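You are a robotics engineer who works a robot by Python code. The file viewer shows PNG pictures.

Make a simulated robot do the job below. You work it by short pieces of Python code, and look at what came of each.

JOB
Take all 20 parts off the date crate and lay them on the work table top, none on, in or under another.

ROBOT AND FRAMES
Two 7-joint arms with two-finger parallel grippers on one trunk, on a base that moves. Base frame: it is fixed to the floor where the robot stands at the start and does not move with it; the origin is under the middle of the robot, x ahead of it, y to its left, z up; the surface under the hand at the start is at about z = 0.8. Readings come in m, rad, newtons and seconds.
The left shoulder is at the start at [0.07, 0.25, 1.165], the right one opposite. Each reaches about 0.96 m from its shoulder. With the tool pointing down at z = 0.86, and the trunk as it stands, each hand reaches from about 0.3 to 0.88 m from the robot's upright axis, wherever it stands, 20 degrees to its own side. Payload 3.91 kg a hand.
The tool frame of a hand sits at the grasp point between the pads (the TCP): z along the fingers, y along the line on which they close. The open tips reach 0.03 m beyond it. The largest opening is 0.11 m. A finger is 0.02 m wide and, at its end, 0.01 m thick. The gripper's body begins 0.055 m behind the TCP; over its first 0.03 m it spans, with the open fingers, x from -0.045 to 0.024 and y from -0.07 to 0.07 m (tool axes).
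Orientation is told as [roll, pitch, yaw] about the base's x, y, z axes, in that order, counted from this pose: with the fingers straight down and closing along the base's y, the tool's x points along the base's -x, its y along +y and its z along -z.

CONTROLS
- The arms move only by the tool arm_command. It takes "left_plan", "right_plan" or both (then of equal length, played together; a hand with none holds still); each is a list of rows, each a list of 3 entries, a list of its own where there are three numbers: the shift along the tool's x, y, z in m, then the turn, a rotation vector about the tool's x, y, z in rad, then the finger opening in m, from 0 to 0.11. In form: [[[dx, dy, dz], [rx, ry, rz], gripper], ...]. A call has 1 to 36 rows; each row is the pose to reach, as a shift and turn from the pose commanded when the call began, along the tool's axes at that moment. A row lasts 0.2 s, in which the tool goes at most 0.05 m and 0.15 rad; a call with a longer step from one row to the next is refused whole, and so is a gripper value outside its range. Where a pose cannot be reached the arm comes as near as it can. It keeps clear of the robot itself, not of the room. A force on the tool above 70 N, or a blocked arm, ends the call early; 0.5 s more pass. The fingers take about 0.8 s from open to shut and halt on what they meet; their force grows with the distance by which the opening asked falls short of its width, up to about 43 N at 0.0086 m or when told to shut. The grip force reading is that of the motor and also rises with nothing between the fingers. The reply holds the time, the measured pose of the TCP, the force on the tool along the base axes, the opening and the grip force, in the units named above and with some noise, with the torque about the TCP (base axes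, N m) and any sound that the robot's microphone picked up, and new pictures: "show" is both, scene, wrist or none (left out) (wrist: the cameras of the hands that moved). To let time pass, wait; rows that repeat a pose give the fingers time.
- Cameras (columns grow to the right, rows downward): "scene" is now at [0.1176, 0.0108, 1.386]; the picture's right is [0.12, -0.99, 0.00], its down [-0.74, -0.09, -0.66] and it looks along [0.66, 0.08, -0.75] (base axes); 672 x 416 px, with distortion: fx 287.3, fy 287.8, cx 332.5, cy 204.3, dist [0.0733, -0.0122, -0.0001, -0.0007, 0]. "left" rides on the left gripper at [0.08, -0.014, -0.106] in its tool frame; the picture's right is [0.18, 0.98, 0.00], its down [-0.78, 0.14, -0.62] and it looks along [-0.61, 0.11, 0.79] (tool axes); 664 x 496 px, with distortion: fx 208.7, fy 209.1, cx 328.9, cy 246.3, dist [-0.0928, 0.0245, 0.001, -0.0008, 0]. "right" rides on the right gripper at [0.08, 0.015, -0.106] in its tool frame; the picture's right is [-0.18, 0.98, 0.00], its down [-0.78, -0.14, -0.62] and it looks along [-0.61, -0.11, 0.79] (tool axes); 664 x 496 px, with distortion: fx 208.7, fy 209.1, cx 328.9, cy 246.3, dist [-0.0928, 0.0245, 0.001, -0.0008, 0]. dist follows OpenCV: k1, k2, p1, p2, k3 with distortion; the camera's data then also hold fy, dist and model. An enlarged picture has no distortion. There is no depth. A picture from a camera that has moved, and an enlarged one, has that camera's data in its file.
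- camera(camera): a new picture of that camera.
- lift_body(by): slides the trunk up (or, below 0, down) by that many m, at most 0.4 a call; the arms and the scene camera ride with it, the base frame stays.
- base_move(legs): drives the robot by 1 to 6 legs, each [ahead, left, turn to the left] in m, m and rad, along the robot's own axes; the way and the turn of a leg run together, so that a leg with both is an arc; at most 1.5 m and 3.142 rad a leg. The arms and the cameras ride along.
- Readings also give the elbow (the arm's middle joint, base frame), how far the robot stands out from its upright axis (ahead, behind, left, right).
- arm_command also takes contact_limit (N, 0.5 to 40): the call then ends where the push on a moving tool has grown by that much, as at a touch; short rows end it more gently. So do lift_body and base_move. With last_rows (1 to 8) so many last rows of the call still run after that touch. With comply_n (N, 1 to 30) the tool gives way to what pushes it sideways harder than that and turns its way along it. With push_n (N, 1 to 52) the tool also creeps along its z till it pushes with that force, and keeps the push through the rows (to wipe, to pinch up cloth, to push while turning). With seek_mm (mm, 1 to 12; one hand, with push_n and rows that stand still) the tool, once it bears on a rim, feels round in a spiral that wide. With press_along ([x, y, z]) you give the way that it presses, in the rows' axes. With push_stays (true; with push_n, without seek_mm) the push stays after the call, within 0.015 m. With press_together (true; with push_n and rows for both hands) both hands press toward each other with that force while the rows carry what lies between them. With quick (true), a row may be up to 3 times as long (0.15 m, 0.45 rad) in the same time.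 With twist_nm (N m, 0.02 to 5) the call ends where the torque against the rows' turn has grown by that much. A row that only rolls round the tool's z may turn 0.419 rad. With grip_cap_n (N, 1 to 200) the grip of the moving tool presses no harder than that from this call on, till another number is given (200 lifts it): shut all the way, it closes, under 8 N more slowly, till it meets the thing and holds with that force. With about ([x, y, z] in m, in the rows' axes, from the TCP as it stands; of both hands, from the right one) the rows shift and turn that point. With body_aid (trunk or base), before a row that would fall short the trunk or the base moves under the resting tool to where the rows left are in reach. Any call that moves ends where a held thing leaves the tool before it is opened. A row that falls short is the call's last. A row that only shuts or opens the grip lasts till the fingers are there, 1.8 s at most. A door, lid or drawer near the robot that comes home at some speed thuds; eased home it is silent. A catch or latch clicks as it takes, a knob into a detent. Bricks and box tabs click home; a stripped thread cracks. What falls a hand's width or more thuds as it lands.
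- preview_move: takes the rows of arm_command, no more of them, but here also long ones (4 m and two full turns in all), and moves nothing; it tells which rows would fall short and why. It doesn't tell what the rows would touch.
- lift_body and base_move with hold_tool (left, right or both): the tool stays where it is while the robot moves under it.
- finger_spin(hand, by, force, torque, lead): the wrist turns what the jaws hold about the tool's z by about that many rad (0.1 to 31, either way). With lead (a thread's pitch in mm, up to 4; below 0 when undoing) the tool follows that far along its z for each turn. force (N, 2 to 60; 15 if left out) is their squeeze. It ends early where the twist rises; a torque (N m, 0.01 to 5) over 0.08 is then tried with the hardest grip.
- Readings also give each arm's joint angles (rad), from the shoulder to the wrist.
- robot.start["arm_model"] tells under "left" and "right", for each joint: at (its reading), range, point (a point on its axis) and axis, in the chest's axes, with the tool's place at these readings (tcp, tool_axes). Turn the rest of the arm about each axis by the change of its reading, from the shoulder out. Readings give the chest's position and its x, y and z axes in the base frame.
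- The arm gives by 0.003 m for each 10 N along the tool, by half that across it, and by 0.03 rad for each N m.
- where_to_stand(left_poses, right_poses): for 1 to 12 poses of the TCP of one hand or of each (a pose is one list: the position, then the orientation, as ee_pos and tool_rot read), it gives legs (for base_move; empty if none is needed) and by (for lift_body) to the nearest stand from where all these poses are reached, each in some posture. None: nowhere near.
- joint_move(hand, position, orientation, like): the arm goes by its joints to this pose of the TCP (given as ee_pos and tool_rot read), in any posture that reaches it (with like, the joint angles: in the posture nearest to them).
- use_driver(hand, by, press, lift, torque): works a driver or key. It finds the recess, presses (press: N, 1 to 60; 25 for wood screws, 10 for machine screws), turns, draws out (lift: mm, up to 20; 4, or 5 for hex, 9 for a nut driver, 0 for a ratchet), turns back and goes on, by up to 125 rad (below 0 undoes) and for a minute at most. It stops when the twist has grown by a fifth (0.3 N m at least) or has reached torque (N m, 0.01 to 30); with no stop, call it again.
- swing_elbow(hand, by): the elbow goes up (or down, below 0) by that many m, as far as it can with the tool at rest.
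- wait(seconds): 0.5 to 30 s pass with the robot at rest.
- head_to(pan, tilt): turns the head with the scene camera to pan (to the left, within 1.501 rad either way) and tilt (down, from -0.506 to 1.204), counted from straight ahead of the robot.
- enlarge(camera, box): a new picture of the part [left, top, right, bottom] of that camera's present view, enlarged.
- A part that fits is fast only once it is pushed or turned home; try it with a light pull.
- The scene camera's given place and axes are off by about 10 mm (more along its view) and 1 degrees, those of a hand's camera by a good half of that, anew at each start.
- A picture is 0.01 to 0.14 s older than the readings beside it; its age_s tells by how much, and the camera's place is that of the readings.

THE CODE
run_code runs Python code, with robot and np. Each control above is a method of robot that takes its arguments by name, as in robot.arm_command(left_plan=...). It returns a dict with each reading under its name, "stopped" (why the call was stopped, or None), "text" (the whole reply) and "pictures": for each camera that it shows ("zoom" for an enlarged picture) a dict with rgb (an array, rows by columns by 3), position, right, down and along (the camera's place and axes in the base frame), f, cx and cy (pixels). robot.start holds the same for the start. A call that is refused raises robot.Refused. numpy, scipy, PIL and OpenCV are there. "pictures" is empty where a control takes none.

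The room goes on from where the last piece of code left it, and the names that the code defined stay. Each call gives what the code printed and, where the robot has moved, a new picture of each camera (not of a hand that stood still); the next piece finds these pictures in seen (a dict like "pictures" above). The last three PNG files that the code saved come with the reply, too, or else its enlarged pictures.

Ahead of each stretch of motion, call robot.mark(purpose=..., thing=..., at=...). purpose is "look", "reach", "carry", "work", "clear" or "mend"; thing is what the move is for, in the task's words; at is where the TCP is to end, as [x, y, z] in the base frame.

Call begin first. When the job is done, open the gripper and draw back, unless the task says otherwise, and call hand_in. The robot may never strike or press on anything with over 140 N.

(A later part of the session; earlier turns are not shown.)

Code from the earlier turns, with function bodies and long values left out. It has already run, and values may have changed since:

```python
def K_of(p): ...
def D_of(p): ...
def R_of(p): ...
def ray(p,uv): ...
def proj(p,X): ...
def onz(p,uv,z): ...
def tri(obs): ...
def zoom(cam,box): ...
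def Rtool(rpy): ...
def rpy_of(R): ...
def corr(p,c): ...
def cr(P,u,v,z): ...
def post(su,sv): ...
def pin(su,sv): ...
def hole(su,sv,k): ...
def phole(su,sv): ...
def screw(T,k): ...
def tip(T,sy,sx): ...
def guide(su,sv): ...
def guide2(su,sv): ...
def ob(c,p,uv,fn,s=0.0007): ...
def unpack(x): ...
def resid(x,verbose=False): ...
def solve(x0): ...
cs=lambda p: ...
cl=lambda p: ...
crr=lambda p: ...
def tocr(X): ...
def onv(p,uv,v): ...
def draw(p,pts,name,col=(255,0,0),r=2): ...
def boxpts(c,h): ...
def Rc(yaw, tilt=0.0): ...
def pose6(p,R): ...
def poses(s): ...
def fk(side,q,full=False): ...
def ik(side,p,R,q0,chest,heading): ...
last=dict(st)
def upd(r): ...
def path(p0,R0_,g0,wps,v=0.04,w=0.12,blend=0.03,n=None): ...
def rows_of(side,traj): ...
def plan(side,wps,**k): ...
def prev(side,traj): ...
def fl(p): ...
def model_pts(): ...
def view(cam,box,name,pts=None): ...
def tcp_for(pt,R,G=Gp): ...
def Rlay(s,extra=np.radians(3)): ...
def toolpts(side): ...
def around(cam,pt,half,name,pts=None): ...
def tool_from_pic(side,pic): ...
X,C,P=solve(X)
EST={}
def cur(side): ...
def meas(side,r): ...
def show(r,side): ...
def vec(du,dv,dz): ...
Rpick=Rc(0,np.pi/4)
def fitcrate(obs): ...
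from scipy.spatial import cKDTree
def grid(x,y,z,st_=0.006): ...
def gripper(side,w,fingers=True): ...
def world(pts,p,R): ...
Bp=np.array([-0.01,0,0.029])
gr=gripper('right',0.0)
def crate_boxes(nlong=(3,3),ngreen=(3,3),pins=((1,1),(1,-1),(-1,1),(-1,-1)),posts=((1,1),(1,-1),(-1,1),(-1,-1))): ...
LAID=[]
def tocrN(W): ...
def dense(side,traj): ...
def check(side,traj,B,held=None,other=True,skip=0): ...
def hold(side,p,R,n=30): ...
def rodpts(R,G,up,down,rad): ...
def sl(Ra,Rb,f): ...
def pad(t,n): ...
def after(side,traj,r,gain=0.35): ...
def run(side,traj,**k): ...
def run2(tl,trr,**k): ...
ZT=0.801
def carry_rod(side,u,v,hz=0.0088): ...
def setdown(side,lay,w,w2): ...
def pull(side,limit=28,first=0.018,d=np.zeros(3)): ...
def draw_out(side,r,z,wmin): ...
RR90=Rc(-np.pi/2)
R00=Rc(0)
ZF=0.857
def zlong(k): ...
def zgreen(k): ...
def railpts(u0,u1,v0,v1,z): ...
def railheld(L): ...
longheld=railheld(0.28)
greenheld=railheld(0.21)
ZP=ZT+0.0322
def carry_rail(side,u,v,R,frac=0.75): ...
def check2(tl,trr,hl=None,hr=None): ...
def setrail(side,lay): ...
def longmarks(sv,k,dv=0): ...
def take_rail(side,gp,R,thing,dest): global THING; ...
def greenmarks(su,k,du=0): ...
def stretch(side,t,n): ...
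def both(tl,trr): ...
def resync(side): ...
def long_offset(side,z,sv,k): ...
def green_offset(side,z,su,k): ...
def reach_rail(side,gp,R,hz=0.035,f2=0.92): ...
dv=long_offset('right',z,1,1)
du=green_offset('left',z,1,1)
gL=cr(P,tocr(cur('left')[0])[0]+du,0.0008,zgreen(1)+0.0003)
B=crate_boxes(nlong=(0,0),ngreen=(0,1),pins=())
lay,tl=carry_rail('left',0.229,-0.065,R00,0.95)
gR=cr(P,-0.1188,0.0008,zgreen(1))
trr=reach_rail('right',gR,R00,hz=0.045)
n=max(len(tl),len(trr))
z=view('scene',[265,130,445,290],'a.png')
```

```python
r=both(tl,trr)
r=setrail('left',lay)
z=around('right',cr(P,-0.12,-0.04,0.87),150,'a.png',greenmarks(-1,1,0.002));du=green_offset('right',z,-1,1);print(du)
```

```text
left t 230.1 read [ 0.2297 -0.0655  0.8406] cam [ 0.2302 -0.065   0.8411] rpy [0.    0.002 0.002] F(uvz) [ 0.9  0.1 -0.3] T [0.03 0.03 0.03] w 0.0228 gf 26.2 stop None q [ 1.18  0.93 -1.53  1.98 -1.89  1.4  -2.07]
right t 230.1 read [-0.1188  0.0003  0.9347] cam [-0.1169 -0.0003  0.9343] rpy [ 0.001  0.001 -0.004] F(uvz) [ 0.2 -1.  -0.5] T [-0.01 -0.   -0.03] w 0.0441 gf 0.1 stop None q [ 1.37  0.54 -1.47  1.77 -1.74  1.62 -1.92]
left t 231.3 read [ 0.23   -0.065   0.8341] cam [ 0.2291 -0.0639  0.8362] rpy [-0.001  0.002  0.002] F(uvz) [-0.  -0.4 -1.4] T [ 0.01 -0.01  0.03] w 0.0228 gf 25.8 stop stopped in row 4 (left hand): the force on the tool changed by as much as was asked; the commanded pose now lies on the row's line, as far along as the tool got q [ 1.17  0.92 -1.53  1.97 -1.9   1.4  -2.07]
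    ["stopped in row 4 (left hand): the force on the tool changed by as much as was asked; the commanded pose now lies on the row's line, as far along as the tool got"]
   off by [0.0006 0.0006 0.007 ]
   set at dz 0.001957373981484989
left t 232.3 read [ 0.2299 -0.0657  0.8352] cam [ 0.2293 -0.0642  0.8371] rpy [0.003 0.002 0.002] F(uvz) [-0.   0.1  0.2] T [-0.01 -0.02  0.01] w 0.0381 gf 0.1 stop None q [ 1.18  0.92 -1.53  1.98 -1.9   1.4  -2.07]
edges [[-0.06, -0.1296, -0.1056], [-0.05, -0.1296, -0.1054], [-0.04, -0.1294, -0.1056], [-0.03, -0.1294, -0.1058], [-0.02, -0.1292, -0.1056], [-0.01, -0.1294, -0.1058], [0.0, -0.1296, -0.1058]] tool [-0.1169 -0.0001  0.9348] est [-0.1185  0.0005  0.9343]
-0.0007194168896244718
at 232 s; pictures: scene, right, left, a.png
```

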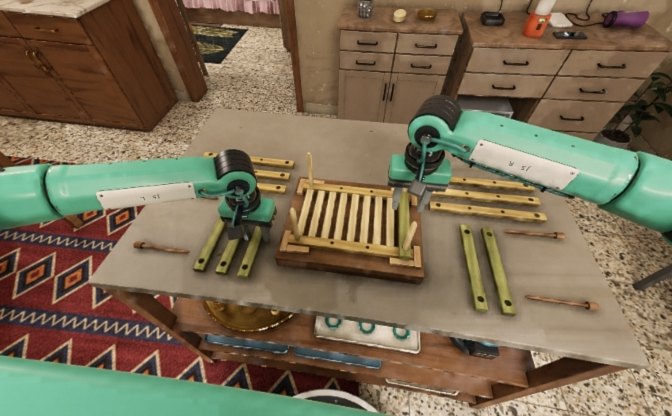

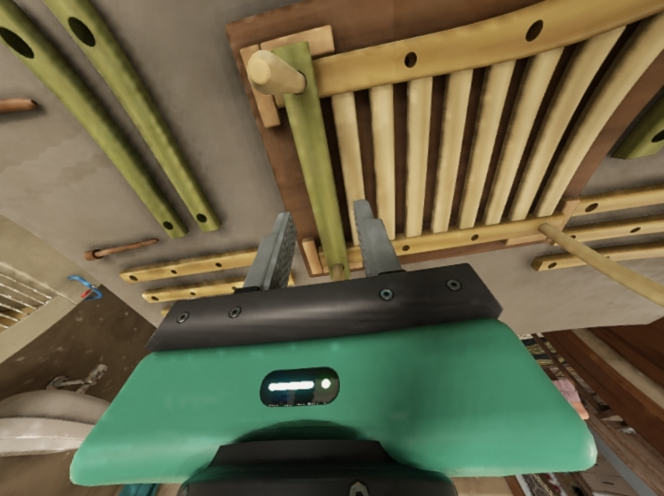

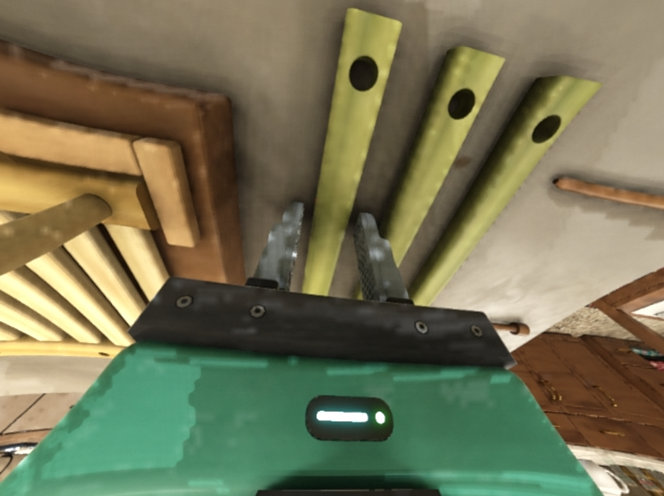

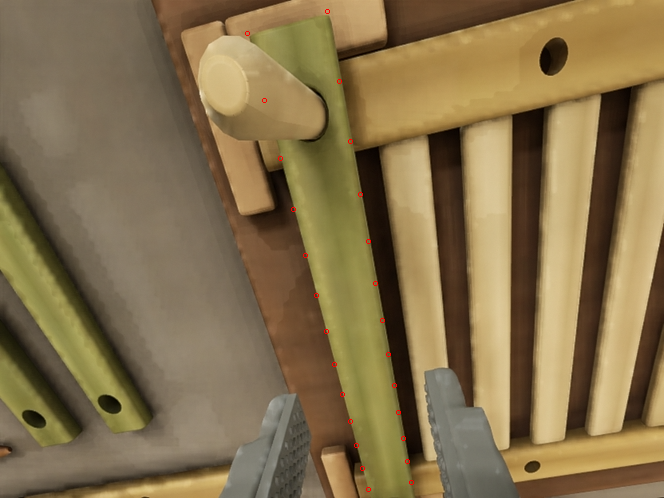

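```python
LAID.append(('greenL3',(.217,.242),(-.17,.04),(.8,.817)))
gR=cr(P,tocr(cur('right')[0])[0]+du,0.0008,zgreen(1)+0.0003)
r=take_rail('right',gR,R00,'third right green rail',cr(P,-0.229,-0.065,ZP))
Gq=np.array([0.0,0,0.03]);ZG=0.932
postheld=rodpts(Rpick,Gq,0.034,0.092,lambda s:0.006)
def boxd(Wc,b):
    lo=np.array([b[1][0],b[2][0],b[3][0]]);hi=np.array([b[1][1],b[2][1],b[3][1]]);return np.linalg.norm(np.maximum(np.maximum(lo-Wc,Wc-hi),0),axis=1).min()
ch=np.array(last['chest position'])
for sv in(-1,1):
    gp=tcp_for(cr(P,0.12,sv*0.085,ZG),Rpick,Gq)
    sw=cKDTree(np.vstack([world(gripper('left',0.03),gp+[0,0,dz],Rpick) for dz in np.arange(0,0.07,0.01)]))
    for yaw in(-90,-75):
        for tilt in(30,38):
            for hu in(0.02,0.045):
                R=Rc(np.radians(yaw),-np.radians(tilt));p=tcp_for(cr(P,hu,sv*0.085,ZF),R,Bp);W=world(gr,p,R);Wc=tocrN(W)
                dp=min(boxd(Wc,b) for b in crate_boxes((0,0),(0,0),()) if b[0].startswith('post'))
                q,e,er=ik('right',p,R,np.array([1.3,0.5,-1.4,1.6,-1.4,1.2,-0.7]),ch,P['yaw'])
                print(sv,yaw,tilt,hu,'other %.3f posts %.3f'%(sw.query(W)[0].min(),dp),q.round(2),round(e,4))
```

```text
right t 233.5 read [-0.1178 -0.0008  0.8911] cam [-0.1176 -0.0013  0.8907] rpy [ 0.001  0.001 -0.004] F(uvz) [ 1.1 -0.4  0.3] T [ 0.01 -0.04 -0.04] w 0.0441 gf 0.0 stop None q [ 1.31  0.54 -1.5   1.75 -1.8   1.56 -1.94]
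right t 234.8 read [-0.1176 -0.0003  0.8914] cam [-0.1174 -0.0009  0.891 ] rpy [ 0.003  0.001 -0.004] F(uvz) [-0.2 -0.   0.3] T [ 0.   -0.02  0.  ] w 0.0229 gf 26.3 stop None q [ 1.31  0.54 -1.5   1.75 -1.8   1.56 -1.94]
right t 237.1 read [-0.1195  0.0004  0.9293] cam [-0.1182 -0.0008  0.9292] rpy [ 0.003  0.001 -0.004] F(uvz) [-0.3 -0.6 -0.2] T [ 0.01 -0.03  0.03] w 0.0169 gf 0.1 stop stopped in row 4 (right hand): the held thing left the tool; the commanded pose is now the measured one q [ 1.36  0.55 -1.47  1.77 -1.75  1.61 -1.93]
    ['stopped in row 4 (right hand): the held thing left the tool; the commanded pose is now the measured one']
   off by [-0.0002 -0.0003 -0.0758]
-1 -90 30 0.02 other 0.024 posts 0.017 [ 1.15  0.51 -1.46  1.99 -1.88  1.11 -0.13] 0.0
-1 -90 30 0.045 other 0.007 posts 0.038 [ 1.15  0.45 -1.47  1.96 -1.9   1.11 -0.1 ] 0.0
-1 -90 38 0.02 other 0.027 posts 0.000 [ 1.08  0.57 -1.42  2.01 -1.86  0.98 -0.22] 0.0
-1 -90 38 0.045 other 0.024 posts 0.013 [ 1.08  0.51 -1.42  1.98 -1.89  0.99 -0.18] 0.0
-1 -75 30 0.02 other 0.013 posts 0.013 [ 1.21  0.49 -1.51  1.91 -1.67  1.1  -0.48] 0.0
-1 -75 30 0.045 other 0.001 posts 0.032 [ 1.21  0.43 -1.51  1.88 -1.69  1.1  -0.45] 0.0
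-1 -75 38 0.02 other 0.023 posts 0.000 [ 1.15  0.55 -1.47  1.91 -1.6   1.   -0.59] 0.0
-1 -75 38 0.045 other 0.020 posts 0.009 [ 1.15  0.49 -1.47  1.88 -1.62  1.   -0.56] 0.0
1 -90 30 0.02 other 0.024 posts 0.017 [ 1.27  0.37 -1.47  1.44 -1.57  1.08 -0.59] 0.0
1 -90 30 0.045 other 0.007 posts 0.038 [ 1.27  0.32 -1.47  1.41 -1.58  1.07 -0.56] 0.0
1 -90 38 0.02 other 0.027 posts 0.000 [ 1.21  0.42 -1.41  1.46 -1.51  0.99 -0.68] 0.0
1 -90 38 0.045 other 0.024 posts 0.013 [ 1.21  0.36 -1.42  1.43 -1.52  0.98 -0.65] 0.0
1 -75 30 0.02 other 0.013 posts 0.013 [ 1.27  0.32 -1.44  1.33 -1.44  1.19 -0.93] 0.0
1 -75 30 0.045 other 0.001 posts 0.032 [ 1.27  0.27 -1.45  1.29 -1.45  1.19 -0.91] 0.0
1 -75 38 0.02 other 0.023 posts 0.000 [ 1.21  0.36 -1.37  1.32 -1.36  1.16 -1.03] 0.0
1 -75 38 0.045 other 0.020 posts 0.009 [ 1.21  0.3  -1.38  1.29 -1.37  1.15 -1.01] 0.0
at 237 s; pictures: scene, right
```

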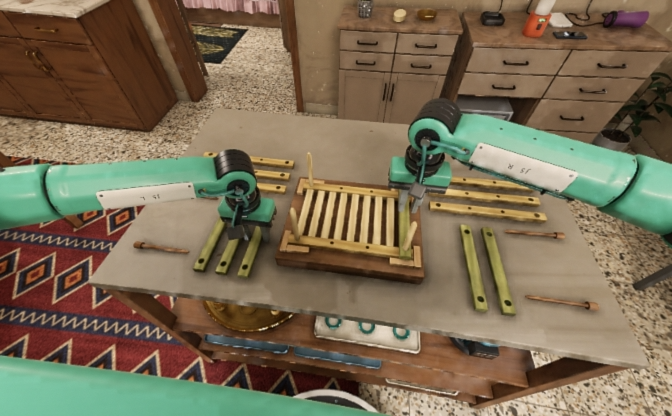

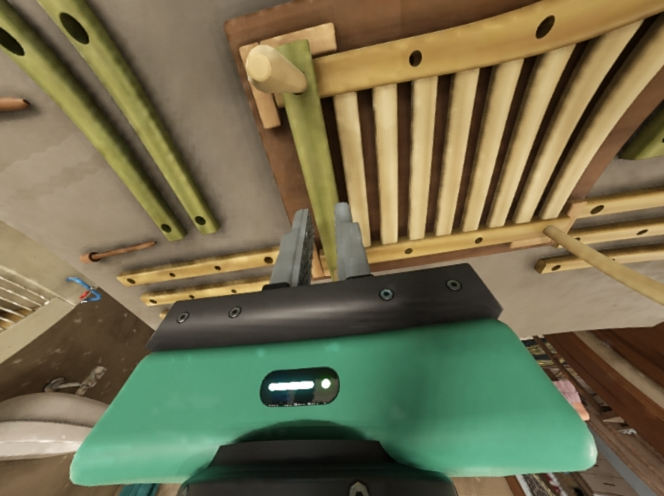

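```python
print(r['text'])
z=around('right',cr(P,-0.12,-0.04,0.87),150,'a.png',np.vstack([greenmarks(-1,1,0.002),model_pts()]));du=green_offset('right',z,-1,1);print(du)
z2=view('scene',[265,140,445,290],'b.png');z3=view('scene',[380,200,440,280],'c.png')
```

```text
time_s: 237.1
left_ee_pos: [0.5237, 0.2572, 0.8352]
left_tool_rot: [0.003, 0.002, 0.234]
left_ft_force: [-0.7, -0.6, 0.4]
left_torque: [0.02, 0.0, 0.01]
left_grip_width: 0.0381
left_grasp_force: 0.0
left_joint angles: [1.175, 0.925, -1.534, 1.974, -1.895, 1.398, -2.066]
left_elbow: [0.2607, 0.5313, 1.086]
right_ee_pos: [0.6684, -0.0676, 0.9293]
right_tool_rot: [0.003, 0.0, 0.228]
right_ft_force: [-0.5, -0.4, -0.2]
right_torque: [-0.03, 0.0, 0.03]
right_grip_width: 0.0169
right_grasp_force: 0.1
right_joint angles: [1.363, 0.545, -1.47, 1.768, -1.751, 1.609, -1.927]
right_elbow: [0.5935, -0.417, 1.1133]
right joints allow a turn about the tool's z of: [5.061, -1.047]
trunk travel left (down, up): [-0.62, 0.32]
robot x, y, heading: [0.0902, -0.0793, 0.232]
stands out: [0.616, 0.29, 0.611, 0.529]
chest position: [0.0977, -0.0979, 1.1861]
chest axes: [[0.9737, 0.228, -0.0021], [-0.2279, 0.9735, 0.0161], [0.0057, -0.0152, 0.9999]]
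head pan, tilt: [0.124, 0.859]
stopped in row 4 (right hand): the held thing left the tool; the commanded pose is now the measured one
edges [[-0.06, -0.13, -0.1066], [-0.05, -0.1298, -0.106], [-0.04, -0.1298, -0.1062], [-0.03, -0.1298, -0.106], [-0.02, -0.1298, -0.1058], [-0.01, -0.1298, -0.106], [0.0, -0.1296, -0.1064]] tool [-0.1182 -0.0008  0.9292] est [-0.1189 -0.0002  0.9292]
0.00031488545757255015
at 237 s; pictures: a.png, b.png, c.png
```

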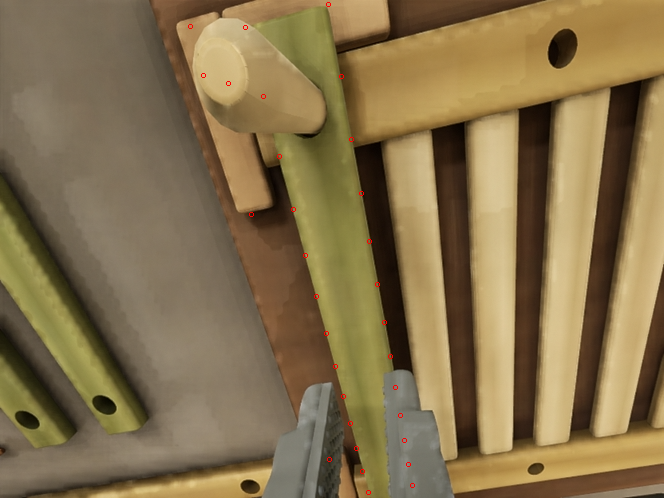

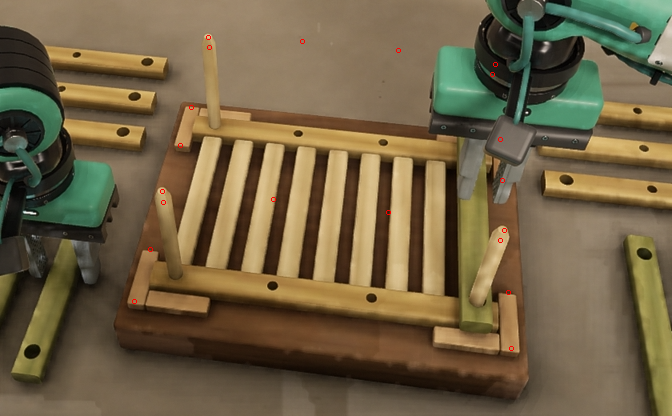

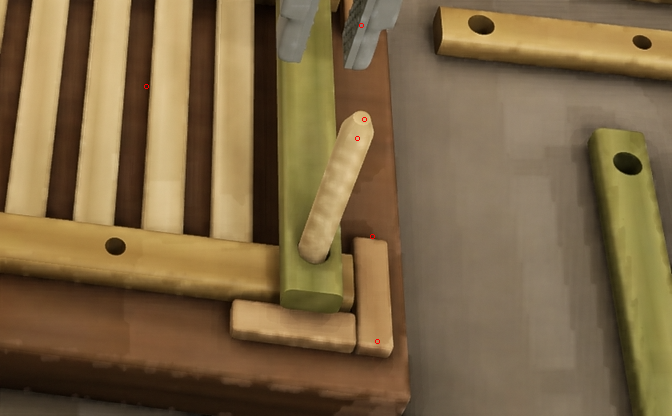

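```python
gR=cr(P,tocr(cur('right')[0])[0]+du,0.0003,0.8878)
robot.mark(purpose='mend',thing='third right green rail, slipped back down its posts',at=fl(gR))
p0,R=cur('right')
r=run('right',[(p0,R00,0.04)]+path(p0,R00,0.04,[(gR+[0,0,0.008],R00,0.04)],v=0.02))
r=run('right',[(gR+[0,0,0.004],R00,0.04),(gR,R00,0.04)],contact_limit=3)
p0,R=cur('right')
r=run('right',[(p0,R,0.008)])
z=around('right',cr(P,-0.12,0.0,0.865),90,'a.png',greenmarks(-1,1,0.002))
robot.mark(purpose='carry',thing='third right green rail',at=fl(cr(P,-0.229,-0.065,ZP)))
r=run('right',[(p0+[0,0,dz],R,0.008) for dz in(0.003,0.008,0.015)],contact_limit=4,show='both')
z2=view('scene',[380,170,440,280],'c.png')
```

```text
right t 238.4 read [-0.1192 -0.      0.8966] cam [-0.1187 -0.0008  0.8958] rpy [ 0.004  0.003 -0.005] F(uvz) [ 0.6  0.1 -0.3] T [ 0.    0.   -0.01] w 0.04 gf 0.0 stop None q [ 1.32  0.54 -1.5   1.75 -1.8   1.56 -1.94]
right t 239.3 read [-0.1187 -0.0006  0.8869] cam [-0.1175 -0.0008  0.8879] rpy [-0.002  0.004  0.003] F(uvz) [-0.7 -0.1  0.3] T [-0.03 -0.01 -0.02] w 0.04 gf 0.1 stop None q [ 1.31  0.54 -1.51  1.74 -1.81  1.56 -1.95]
right t 239.9 read [-0.1202  0.0012  0.8883] cam [-0.1181 -0.0004  0.8886] rpy [-0.001  0.003  0.004] F(uvz) [ 0.2 -0.1 -0.6] T [-0.03  0.   -0.03] w 0.0228 gf 43.3 stop None q [ 1.31  0.54 -1.51  1.74 -1.81  1.56 -1.95]
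right t 241.1 read [-0.1182  0.0012  0.902 ] cam [-0.1173  0.0002  0.9018] rpy [-0.002  0.003  0.003] F(uvz) [-2.8  0.6 -1. ] T [ 0.04 -0.06 -0.01] w 0.0228 gf 43.4 stop None q [ 1.33  0.54 -1.5   1.75 -1.79  1.58 -1.94]
at 241 s; pictures: scene, right, a.png, c.png
```

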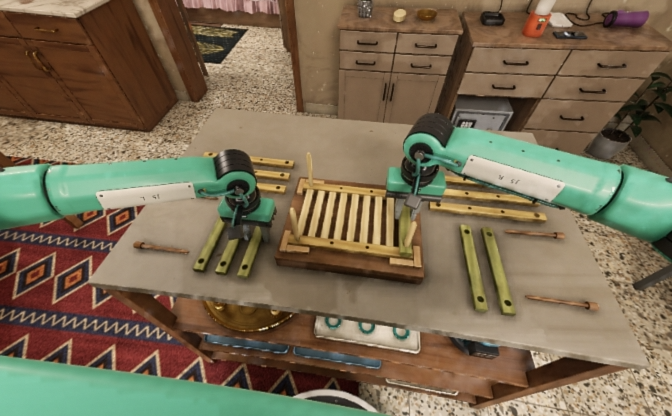

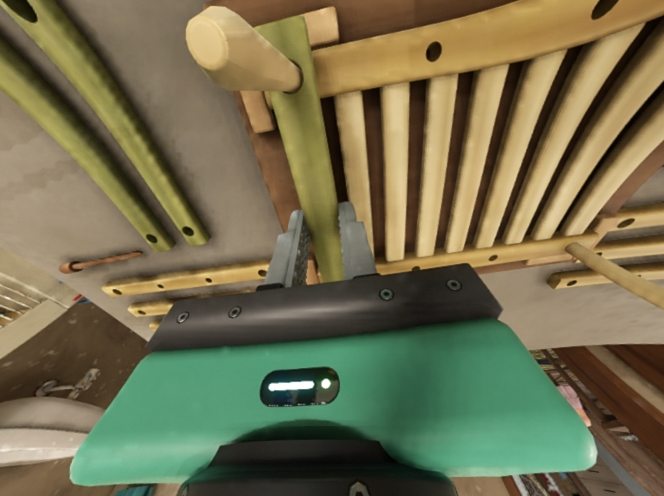

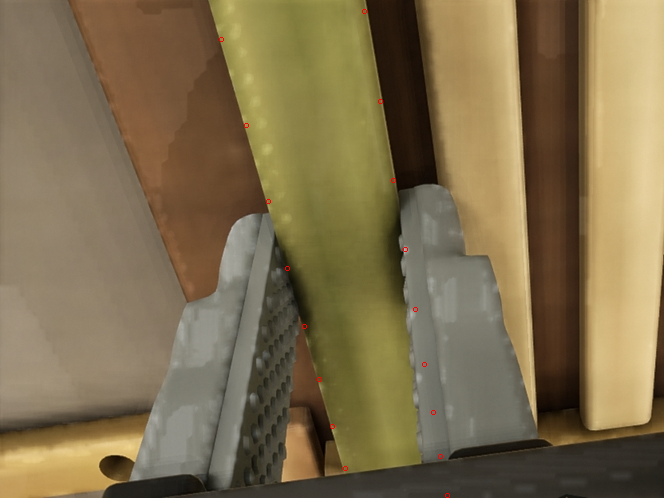

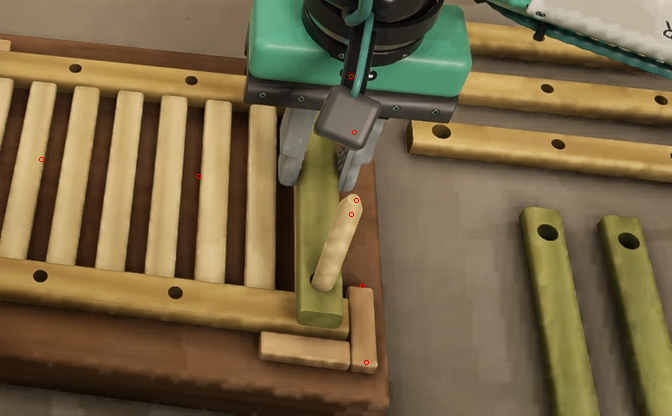

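```python
p0,R=cur('right');p0=p0+vec(-0.001,-0.0003,0)
r=run('right',[(p0+[0,0,dz],Rc(-0.001),0.008) for dz in(0.003,0.012,0.025,0.04)],contact_limit=5,show='both')
z2=view('scene',[380,170,440,280],'c.png')
```

```text
right t 243.2 read [-0.1196 -0.0013  0.9425] cam [-0.1183 -0.0025  0.9424] rpy [-0.001 -0.006 -0.004] F(uvz) [ 0.  -0.6 -0.3] T [-0.01  0.01  0.  ] w 0.0228 gf 43.1 stop None q [ 1.38  0.55 -1.46  1.78 -1.74  1.63 -1.92]
at 243 s; pictures: scene, right, c.png
```

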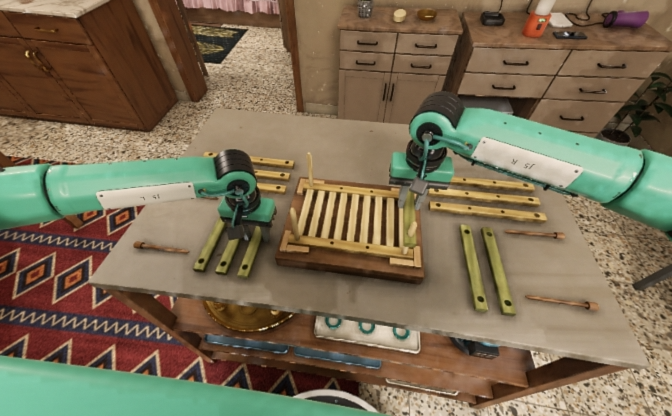

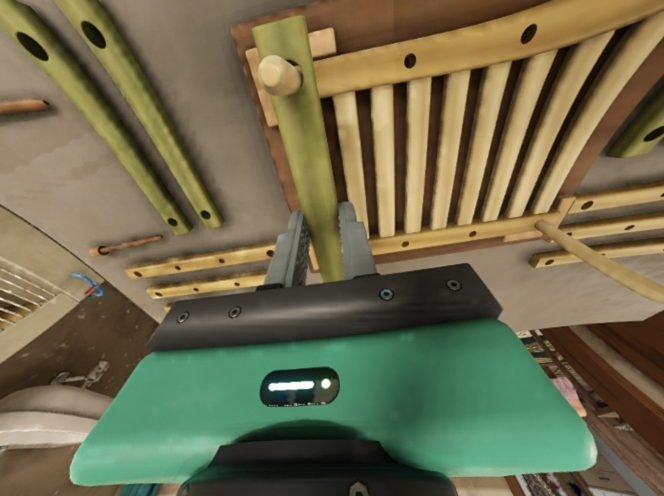

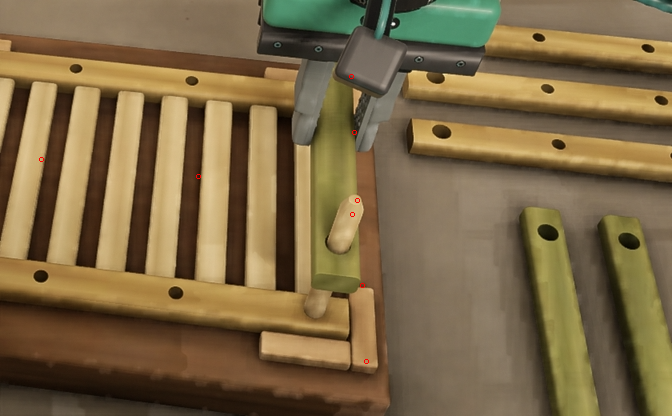

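```python
WG=0.008
p0,R=cur('right')
r=run('right',plan('right',[(np.array([p0[0],p0[1],1.005]),R,WG)],v=0.02),contact_limit=5,show='wrist')
B=crate_boxes(nlong=(0,0),ngreen=(0,0),pins=())
lay,trr=carry_rail('right',-0.229,-0.065,R00,0.95)
gL=tcp_for(cr(P,0.1200,-0.0848,ZG),Rpick,Gq);preL=gL+vec(0,-0.025,0.02)
p0,Rl=cur('left')
tl=plan('left',[(p0+vec(0,0,0.06),Rl,0.038),(cr(P,0.205,-0.13,0.985),sl(Rl,Rpick,0.6),0.034),(preL+vec(0.01,-0.015,0.015),Rpick,0.03),(preL,Rpick,0.03)],blend=0.02)
check('right',trr,B,held=greenheld,other=False);check('left',tl,B,other=False,skip=1);n=max(len(tl),len(trr));d=check2(stretch('left',tl,n),stretch('right',trr,n),hr=greenheld)
z=view('scene',[265,130,445,290],'a.png')
```

```text
right t 246.0 read [-0.1198 -0.0005  1.0045] cam [-0.1173  0.0001  1.0067] rpy [-0.002 -0.006 -0.005] F(uvz) [ 0.4 -0.2 -0.9] T [ 0.01 -0.02 -0.01] w 0.0228 gf 43.6 stop None q [ 1.46  0.54 -1.4   1.78 -1.65  1.71 -1.91]
rows 10 {'held-table': (0.009, 9.5), 'hand-table': (0.011, 9.5), 'held-post-1-1': (0.014, 0.0), 'held-post-11': (0.015, 0.0), 'hand-greenR2': (0.025, 9.5), 'held-greenR2': (0.027, 9.0), 'hand-post-1-1': (0.03, 7.5)}
rows 11 {'hand-post1-1': (0.015, 10.5), 'hand-greenL3': (0.023, 1.0), 'hand-greenL2': (0.024, 1.0)}
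hands apart (0.221, 0.0)
left hand would fall short: row 8, 9, 10, 11 (row 8: joint 4 at its end (1 is at the shoulder); short by 0.026 m and 0.105 rad; the last pose is in reach with the trunk moved by 0.05 m; with body_aid the robot looks for a place from which the rows are in reach)
at 246 s; pictures: scene, right, a.png
```

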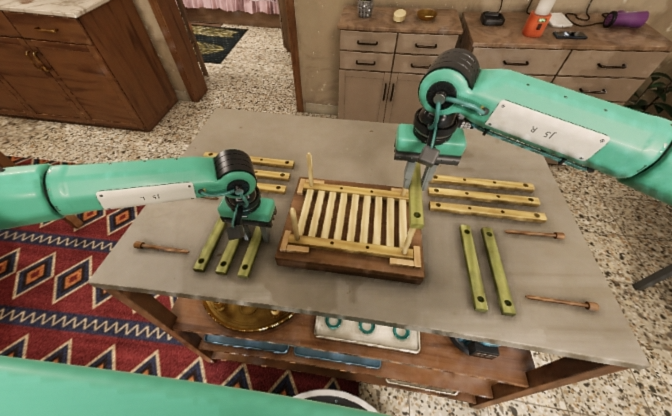

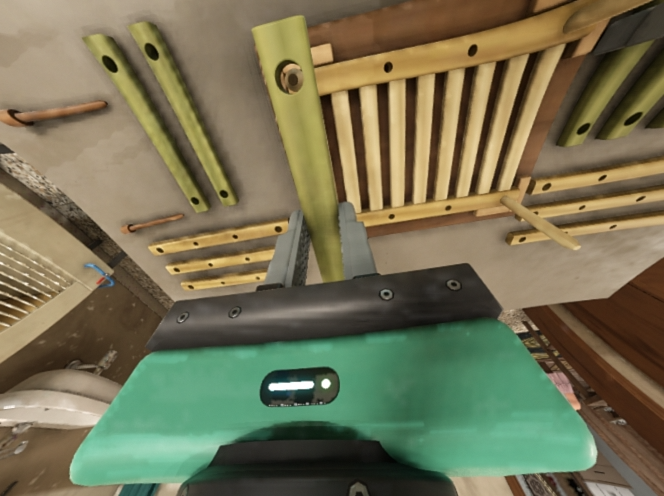

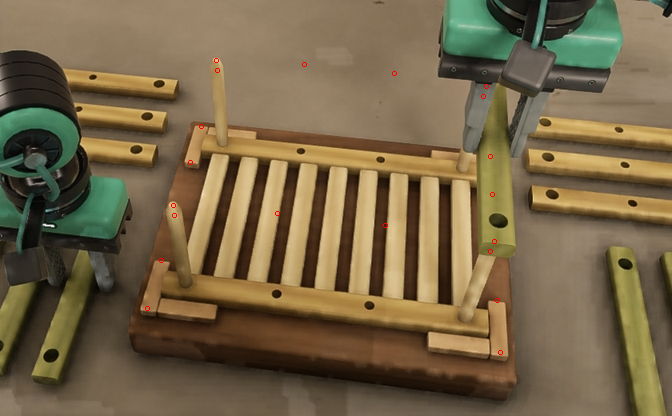

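```python
TP=np.radians(34)
Rpk=Rc(0,TP);Gq=np.array([-0.0017,0,0.03]);ZG=0.915
def RlayP(s): return Rc(s*np.pi/2,TP-np.pi/2+np.radians(0.5))
print('rod dir',tocr(cr(P,0,0,0)+RlayP(1)@Rpk.T@np.array([0,0,-1.])))
postheld=rodpts(Rpk,Gq,0.966-ZG,ZG-0.841,lambda s:0.006)
for sv in(-1,):
    gp=tcp_for(cr(P,0.12,sv*0.085,ZG),Rpk,Gq)
    for dz in(0,0.04): print(ik('left',gp+[0,0,dz],Rpk,np.array(last['left_joint angles']),ch,P['yaw'])[0].round(2))
    sw=cKDTree(np.vstack([world(gripper('left',0.03),gp+[0,0,dz],Rpk) for dz in np.arange(0,0.06,0.01)]))
    for yaw in(-105,-90,-80):
        for tilt in(30,35):
            for hu in(0.02,0.03,0.04):
                R=Rc(np.radians(yaw),-np.radians(tilt));p=tcp_for(cr(P,hu,sv*0.085,ZF),R,Bp);W=world(gr,p,R);Wc=tocrN(W)
                dp=min(boxd(Wc,b) for b in crate_boxes((0,0),(0,0),()) if b[0].startswith('post'));dd=sw.query(W)[0]
                print(sv,yaw,tilt,hu,'other %.3f posts %.3f'%(dd.min(),dp),gr[dd.argmin()])
```

```text
rod dir [-1.     -0.     -0.0087]
[ 1.19  0.75 -1.51  2.44 -2.49  1.7  -1.53]
[ 1.32  0.74 -1.49  2.46 -2.35  1.72 -1.5 ]
-1 -105 30 0.02 other 0.015 posts 0.013 [ 0.1003 -0.004  -0.107 ]
-1 -105 30 0.03 other 0.012 posts 0.020 [ 0.1003 -0.004  -0.129 ]
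-1 -105 30 0.04 other 0.009 posts 0.028 [ 0.033 -0.073 -0.08 ]
-1 -105 35 0.02 other 0.015 posts 0.000 [ 0.112 -0.004 -0.096]
-1 -105 35 0.03 other 0.013 posts 0.007 [ 0.1061 -0.004  -0.1125]
-1 -105 35 0.04 other 0.010 posts 0.013 [ 0.0885 -0.004  -0.1015]
-1 -90 30 0.02 other 0.008 posts 0.017 [ 0.112  -0.004  -0.1235]
-1 -90 30 0.03 other 0.008 posts 0.025 [ 0.0885 -0.004  -0.1015]
-1 -90 30 0.04 other 0.008 posts 0.034 [ 0.1003 -0.004  -0.107 ]
-1 -90 35 0.02 other 0.008 posts 0.003 [ 0.112 -0.004 -0.096]
-1 -90 35 0.03 other 0.008 posts 0.011 [ 0.1061 -0.004  -0.1015]
-1 -90 35 0.04 other 0.008 posts 0.019 [ 0.112 -0.004 -0.096]
-1 -80 30 0.02 other 0.003 posts 0.015 [ 0.1003 -0.004  -0.096 ]
-1 -80 30 0.03 other 0.002 posts 0.023 [ 0.1003 -0.004  -0.096 ]
-1 -80 30 0.04 other 0.001 posts 0.031 [ 0.112  -0.004  -0.1015]
-1 -80 35 0.02 other 0.004 posts 0.001 [ 0.112 -0.004 -0.096]
-1 -80 35 0.03 other 0.003 posts 0.009 [ 0.112 -0.004 -0.096]
-1 -80 35 0.04 other 0.003 posts 0.016 [ 0.112 -0.004 -0.096]
at 246 s; pictures: none, as the robot has not moved
```

```python
Gq=np.array([0.0,0,0.03]);ZG=0.934
def RlayP(s): return Rlay(s,np.radians(0.5))
postheld=rodpts(Rpick,Gq,0.966-ZG,ZG-0.841,lambda s:0.006)
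ch2=ch+[0,0,0.08];qL=np.array(last['left_joint angles'])
gp=tcp_for(cr(P,0.12,-0.085,ZG),Rpick,Gq)
for d_ in(vec(0,-0.025,0.02),vec(0,0,0),vec(0,0,0.04)): print(ik('left',gp+d_,Rpick,qL,ch2,P['yaw'])[0].round(2))
print(ik('left',tcp_for(cr(P,0.475,-0.012,0.808),RlayP(1),Gq),RlayP(1),qL,ch2,P['yaw']))
sw=cKDTree(np.vstack([world(gripper('left',0.03),gp+[0,0,dz],Rpick) for dz in np.arange(0,0.05,0.01)]))
for yaw in(-95,-90):
    for tilt in(30,33,36):
        for hu in(0.025,0.035,0.045):
            R=Rc(np.radians(yaw),-np.radians(tilt));p=tcp_for(cr(P,hu,-0.085,ZF),R,Bp);W=world(gr,p,R);Wc=tocrN(W)
            dp=min(boxd(Wc,b) for b in crate_boxes((0,0),(0,0),()) if b[0].startswith('post'));dd=sw.query(W)[0]
            print(yaw,tilt,hu,'other %.3f posts %.3f'%(dd.min(),dp),gr[dd.argmin()])
```

```text
[ 1.42  0.62 -2.05  2.46 -2.81  1.66 -1.14]
[ 1.58  0.56 -2.25  2.41 -2.81  1.52 -0.99]
[ 1.24  0.73 -1.76  2.46 -2.81  1.68 -1.39]
(array([ 0.7853,  1.1295, -1.2193,  1.0892, -0.87  ,  1.2859, -1.9611]), np.float64(3.531546160843446e-06), np.float64(3.972298117678871e-05))
-95 30 0.025 other 0.026 posts 0.020 [ 0.0944 -0.004  -0.107 ]
-95 30 0.035 other 0.026 posts 0.029 [ 0.0944 -0.004  -0.129 ]
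-95 30 0.045 other 0.017 posts 0.037 [ 0.033 -0.073 -0.08 ]
-95 33 0.025 other 0.026 posts 0.012 [ 0.112 -0.004 -0.118]
-95 33 0.035 other 0.026 posts 0.020 [ 0.0944 -0.004  -0.107 ]
-95 33 0.045 other 0.023 posts 0.029 [ 0.033 -0.073 -0.08 ]
-95 36 0.025 other 0.026 posts 0.005 [ 0.112  -0.004  -0.1015]
-95 36 0.035 other 0.026 posts 0.011 [ 0.1003 -0.004  -0.1015]
-95 36 0.045 other 0.025 posts 0.019 [ 0.0885 -0.004  -0.107 ]
-90 30 0.025 other 0.024 posts 0.021 [ 0.112 -0.004 -0.096]
-90 30 0.035 other 0.024 posts 0.030 [ 0.112 -0.004 -0.107]
-90 30 0.045 other 0.022 posts 0.038 [ 0.1003 -0.004  -0.096 ]
-90 33 0.025 other 0.024 posts 0.013 [ 0.1061 -0.004  -0.096 ]
-90 33 0.035 other 0.024 posts 0.021 [ 0.1003 -0.004  -0.1125]
-90 33 0.045 other 0.024 posts 0.029 [ 0.112 -0.004 -0.129]
-90 36 0.025 other 0.025 posts 0.005 [ 0.112  -0.004  -0.1015]
-90 36 0.035 other 0.024 posts 0.012 [ 0.1061 -0.004  -0.096 ]
-90 36 0.045 other 0.024 posts 0.020 [ 0.112 -0.004 -0.129]
at 246 s; pictures: none, as the robot has not moved
```

```python
postsB=[b for b in crate_boxes((0,0),(0,0),()) if b[0].startswith('post')]
for py,pt in((20,45),(30,45),(20,40)):
    Rq=Rc(np.radians(py),np.radians(pt));gp=tcp_for(cr(P,0.12,-0.085,ZG),Rq,Gq)
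    print(py,pt,[ik('left',gp+d_,Rq,qL,ch,P['yaw'])[0].round(2) for d_ in(vec(0,0,0),vec(0,0,0.045))])
    sw=cKDTree(np.vstack([world(gripper('left',0.03),gp+[0,0,dz],Rq) for dz in np.arange(0,0.05,0.01)]));res=[]
    for hu,hv in((0.02,-.085),(0.035,-.085),(0.05,-.085),(0.03,-.055),(0.06,-.055),(0.06,-.04),(0.03,-.04)):
        for yaw in(-105,-90,-75,-60):
            for tilt in(30,35,40,45):
                R=Rc(np.radians(yaw),-np.radians(tilt));p=tcp_for(cr(P,hu,hv,ZF),R,Bp);W=world(gr[::2],p,R);Wc=tocrN(W)
                dp=min(boxd(Wc,b) for b in postsB);dd=sw.query(W)[0].min()
                res.append((round(min(dp,dd),3),hu,hv,yaw,tilt,round(dd,3),round(dp,3),round(max(0.26/(0.14+hu),0.182/(0.097-hv)),2)))
    for x_ in sorted(res,reverse=True)[:6]: print('  ',[float(a) for a in x_])
```

```text
20 45 [array([ 1.44,  0.53, -1.79,  2.42, -2.49,  1.96, -0.97]), array([ 1.57,  0.53, -1.75,  2.45, -2.33,  1.96, -0.95])]
   [0.044, 0.06, -0.04, -60.0, 40.0, 0.044, 0.046, 1.33]
   [0.04, 0.06, -0.04, -60.0, 35.0, 0.04, 0.049, 1.33]
   [0.032, 0.06, -0.04, -60.0, 30.0, 0.032, 0.05, 1.33]
   [0.032, 0.06, -0.055, -60.0, 45.0, 0.033, 0.032, 1.3]
   [0.031, 0.06, -0.04, -75.0, 35.0, 0.031, 0.036, 1.33]
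   [0.031, 0.03, -0.04, -60.0, 35.0, 0.031, 0.033, 1.53]
30 45 [array([ 1.58,  0.43, -1.9 ,  2.36, -2.29,  1.96, -0.71]), array([ 1.69,  0.44, -1.84,  2.39, -2.16,  1.96, -0.72])]
   [0.033, 0.06, -0.04, -60.0, 40.0, 0.033, 0.046, 1.33]
   [0.033, 0.06, -0.04, -60.0, 35.0, 0.033, 0.049, 1.33]
   [0.027, 0.06, -0.04, -60.0, 45.0, 0.034, 0.027, 1.33]
   [0.026, 0.03, -0.04, -60.0, 40.0, 0.026, 0.026, 1.53]
   [0.025, 0.06, -0.04, -60.0, 30.0, 0.025, 0.05, 1.33]
   [0.024, 0.06, -0.04, -75.0, 45.0, 0.033, 0.024, 1.33]
20 40 [array([ 1.35,  0.58, -1.65,  2.41, -2.45,  1.96, -1.08]), array([ 1.49,  0.57, -1.63,  2.43, -2.28,  1.96, -1.04])]
   [0.036, 0.06, -0.04, -60.0, 40.0, 0.036, 0.046, 1.33]
   [0.033, 0.06, -0.04, -60.0, 35.0, 0.033, 0.049, 1.33]
   [0.032, 0.06, -0.04, -75.0, 35.0, 0.032, 0.036, 1.33]
   [0.03, 0.06, -0.04, -60.0, 30.0, 0.03, 0.05, 1.33]
   [0.03, 0.06, -0.04, -75.0, 40.0, 0.038, 0.03, 1.33]
   [0.027, 0.06, -0.04, -60.0, 45.0, 0.039, 0.027, 1.33]
at 246 s; pictures: none, as the robot has not moved
```

```python
BK=0.08
gL=tcp_for(cr(P,0.1200,-0.0848,ZG),Rpick,Gq);aL=gL+vec(0,-0.005+BK,0.062)
p0,Rl=cur('left')
tl=plan('left',[(p0+vec(0,0,0.07),Rl,0.038),(cr(P,0.215,-0.04,1.005),sl(Rl,Rpick,0.55),0.034),(aL,Rpick,0.03)],blend=0.02)
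pr=cur('right')[0]
trr=plan('right',[(pr+[0,0,0.012],R00,WG),(cr(P,-0.215,0.012,1.012),R00,WG),(cr(P,-0.229,-0.065+BK,0.96),R00,WG)],blend=0.02)
check('right',trr,B,held=greenheld,other=False);check('left',tl,B,other=False,skip=1);n=max(len(tl),len(trr));d=check2(stretch('left',tl,n),stretch('right',trr,n),hr=greenheld)
ch3=ch+vec(0,-BK,0)
for nm,p,R in(('near',gL,Rpick),('top',gL+[0,0,.05],Rpick),('lay',tcp_for(cr(P,0.475,-0.012,0.808),RlayP(1),Gq),RlayP(1))): print(nm,ik('left',p,R,qL,ch3,P['yaw']))
RhS=Rc(np.radians(-60),-np.radians(40));print(ik('right',tcp_for(cr(P,0.06,0.045,0.856),RhS,Bp),RhS,np.array([1.3,0.5,-1.4,1.6,-1.4,1.2,-0.7]),ch3,P['yaw']))
```

```text
rows 6 {'held-post-1-1': (0.011, 0.0), 'held-post-11': (0.012, 0.0)}
rows 10 {'hand-greenL3': (0.025, 1.0), 'hand-greenL2': (0.026, 1.0)}
hands apart (0.207, 9.5)
every row is in reach
near (array([ 1.2097,  0.7464, -1.4946,  2.3133, -2.6663,  1.5915, -1.623 ]), np.float64(3.104808737380566e-06), np.float64(3.583060156850355e-05))
top (array([ 1.313 ,  0.7444, -1.4444,  2.3426, -2.5295,  1.6432, -1.6333]), np.float64(2.8959257009942288e-06), np.float64(3.136367808562168e-05))
lay (array([ 0.9708,  1.0119, -1.1397,  0.9206, -0.9903,  1.4812, -1.8453]), np.float64(5.128981193453741e-06), np.float64(4.128566419879703e-05))
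(array([ 1.2398,  0.0981, -1.3189,  0.8593, -1.2668,  1.3953, -1.4477]), np.float64(9.456983926774563e-06), np.float64(5.572368928858545e-05))
at 246 s; pictures: scene
```

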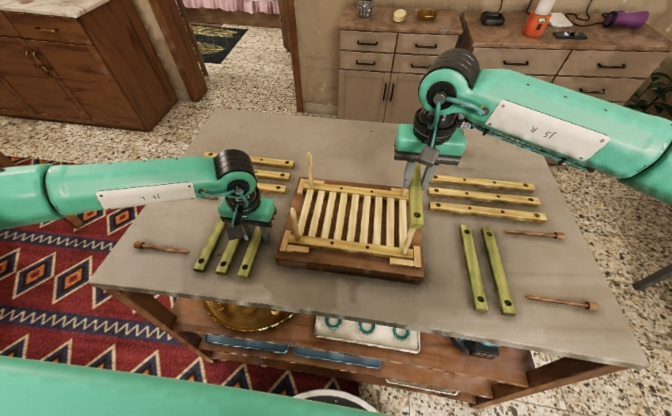

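```python
THING='third right green rail';lay=cr(P,-0.229,-0.065,ZT+0.0312)
robot.mark(purpose='carry',thing=THING,at=fl(lay))
r=both(tl,trr)
r=upd(robot.base_move(legs=[[-BK,0.0,0.0]]));print(r['stopped'],r['robot x, y, heading'])
for s_ in('left','right'): EST[s_]=show(r,s_)
tr=plan('right',[(lay+[0,0,0.05],R00,WG),(lay+[0,0,0.008],R00,WG)],v=0.035)
check('right',tr,B,held=greenheld,other=False)
r=run('right',tr)
r=setrail('right',lay)
z=around('left',post(1,-1)(P),130,'a.png')
```

```text
left t 249.2 read [ 0.1206 -0.0302  1.018 ] cam [ 0.1221 -0.0318  1.019 ] rpy [ 0.006 -0.788 -0.002] F(uvz) [ 0.6 -0.2 -0.1] T [-0.05  0.03 -0.01] w 0.0304 gf 0.0 stop None q [ 1.39  0.76 -1.49  2.32 -2.49  1.59 -1.62]
right t 249.2 read [-0.2292  0.0166  0.9609] cam [-0.229   0.0163  0.9603] rpy [-0.001  0.003  0.003] F(uvz) [ 0.3 -0.3 -0.8] T [0.02 0.01 0.  ] w 0.0228 gf 43.2 stop None q [ 1.39  0.76 -1.41  1.79 -1.7   1.65 -2.13]
None [0.0114, -0.0966, 0.23]
left t 250.9 read [ 0.122  -0.1134  1.017 ] cam [ 0.1236 -0.1131  1.0182] rpy [ 0.006 -0.789 -0.001] F(uvz) [ 0.2  0.5 -0.1] T [0.01 0.02 0.01] w 0.0304 gf 0.1 stop None q [ 1.39  0.73 -1.49  2.29 -2.48  1.6  -1.62]
right t 250.9 read [-0.2268 -0.0653  0.9594] cam [-0.2265 -0.067   0.96  ] rpy [0.    0.003 0.005] F(uvz) [-0.3 -0.4 -1.3] T [-0.03 -0.03  0.03] w 0.0228 gf 43.0 stop None q [ 1.38  0.77 -1.41  1.77 -1.7   1.64 -2.16]
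rows 5 {'held-table': (0.008, 4.5), 'hand-table': (0.01, 4.5), 'hand-greenR2': (0.025, 4.0), 'held-greenR2': (0.027, 4.0), 'hand-post-1-1': (0.03, 2.5)}
right t 253.1 read [-0.231  -0.0628  0.8402] cam [-0.2302 -0.0626  0.8413] rpy [-0.     0.001 -0.002] F(uvz) [ 0.3  0.3 -1.5] T [-0.02  0.01 -0.02] w 0.0228 gf 43.1 stop None q [ 1.22  0.74 -1.48  1.68 -1.84  1.46 -2.19]
right t 254.5 read [-0.2298 -0.0636  0.8325] cam [-0.2285 -0.0636  0.8329] rpy [-0.001  0.002 -0.003] F(uvz) [-0.  -0.3 -0.8] T [-0.03  0.02  0.03] w 0.0228 gf 43.5 stop stopped in row 4 (right hand): the force on the tool changed by as much as was asked; the commanded pose now lies on the row's line, as far along as the tool got q [ 1.21  0.74 -1.49  1.68 -1.86  1.45 -2.19]
    ["stopped in row 4 (right hand): the force on the tool changed by as much as was asked; the commanded pose now lies on the row's line, as far along as the tool got"]
   off by [-0.0001  0.0014  0.0055]
   set at dz 0.0005042589704842282
right t 255.4 read [-0.2306 -0.0639  0.8326] cam [-0.2285 -0.0644  0.8335] rpy [ 0.002 -0.001 -0.002] F(uvz) [-0.   0.2 -0.5] T [-0.02 -0.01  0.01] w 0.0377 gf 0.2 stop None q [ 1.21  0.74 -1.49  1.68 -1.86  1.45 -2.19]
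at 255 s; pictures: scene, right, left, a.png
```

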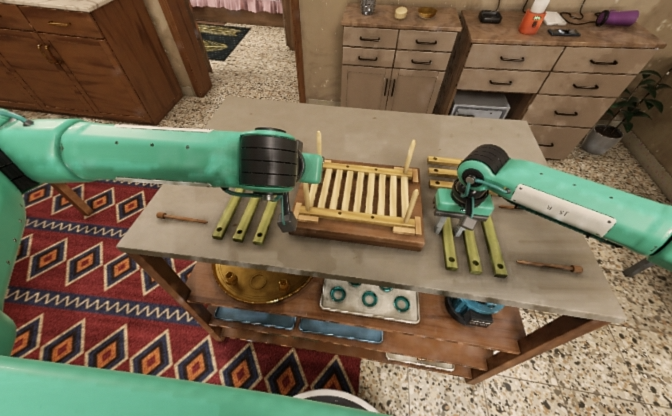

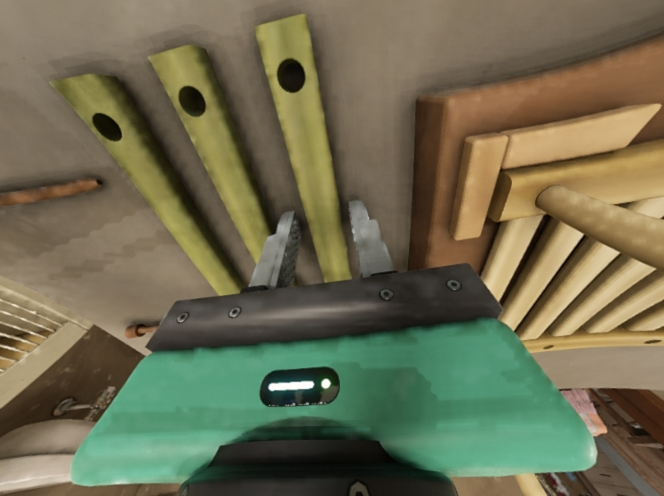

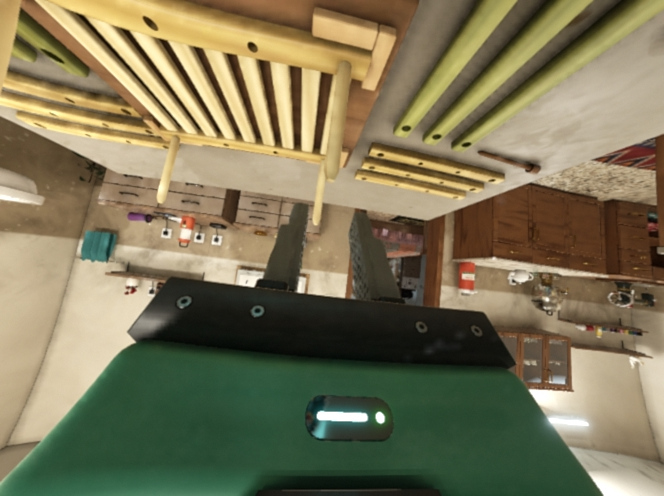

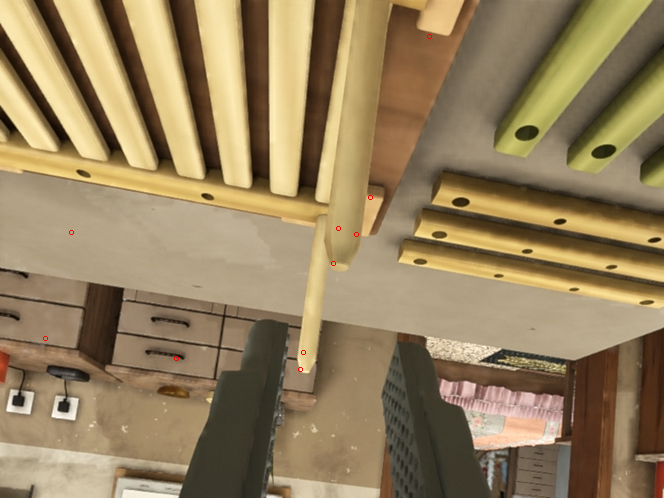

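```python
LAID.append(('greenR3',(-.242,-.217),(-.17,.042),(.8,.817)))
pp=onv(cl(z),(339,266),-0.085);tp,_=tool_from_pic('left',z);du=pp[0]-tocr(tp)[0];print(pp,tocr(tp),du,tocr(cur('left')[0]))
gL=tcp_for(cr(P,tocr(cur('left')[0])[0]+du,-0.0845,ZG),Rpick,Gq)
phS=tcp_for(cr(P,0.0605,-0.045,0.856),RhS,Bp)
p0,Rr=cur('right')
trr=plan('right',[(p0+vec(0,0,0.08),Rr,0.038),(cr(P,-0.205,-0.03,1.02),sl(Rr,RhS,0.35),0.03),(cr(P,-0.04,-0.01,1.01),RhS,0.0),(phS+vec(-0.01,0.005,0.05),RhS,0.0),(phS+[0,0,0.014],RhS,0.0)],blend=0.025)
tl=plan('left',[(gL+vec(0,-0.002,0.03),Rpick,0.03),(gL,Rpick,0.03)],v=0.012,blend=0.005)
check('right',trr,B,other=False,skip=1);check('left',tl,B,other=False);n=max(len(tl),len(trr));d=check2(stretch('left',tl,n),stretch('right',trr,n))
```

```text
[ 0.1217 -0.085   0.9662] [ 0.1239 -0.1137  1.0188] -0.0021567817007783346 [ 0.1228 -0.1133  1.0176]
rows 18 {'hand-floor': (0.012, 17.5), 'hand-greenR3': (0.023, 1.0), 'hand-greenR2': (0.024, 1.0), 'hand-jig': (0.028, 17.5)}
rows 7 {'hand-post1-1': (0.008, 2.5)}
hands apart (0.054, 15.5)
every row is in reach
at 255 s; pictures: scene
```

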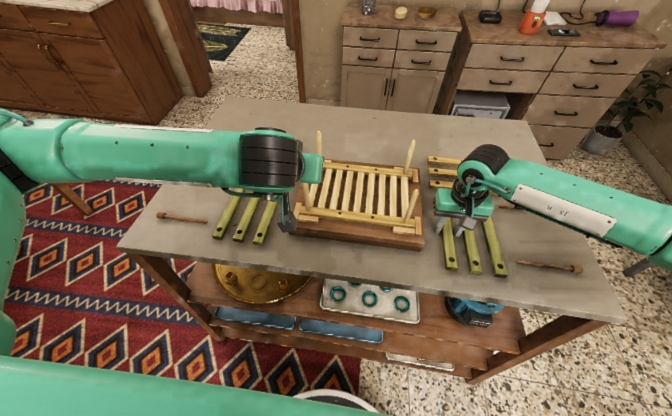

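```python
robot.mark(purpose='reach',thing='near left corner post',at=fl(gL))
r=both(tl,trr)
z=around('left',cr(P,0.12,-0.085,0.94),90,'a.png');z2=around('right',cr(P,0.08,-0.06,0.87),130,'b.png',np.vstack([model_pts(),railpts(0.051,0.069,-.07,.07,0.856)]))
```

```text
left t 260.2 read [ 0.1212 -0.1042  0.9551] cam [ 0.1213 -0.1051  0.9568] rpy [ 0.006 -0.789 -0.001] F(uvz) [ 0.7 -0.3 -0.7] T [ 0.05  0.   -0.01] w 0.0304 gf 0.1 stop None q [ 1.29  0.72 -1.58  2.23 -2.64  1.52 -1.59]
right t 260.2 read [ 0.0499 -0.0411  0.8979] cam [ 0.0498 -0.0388  0.8985] rpy [ 0.004  0.695 -1.041] F(uvz) [ 0.7  0.1 -0.7] T [ 0.01  0.   -0.04] w 0.0 gf 29.4 stop None q [ 1.18  0.26 -1.31  1.24 -1.33  1.34 -1.24]
at 260 s; pictures: scene, right, left, a.png, b.png
```

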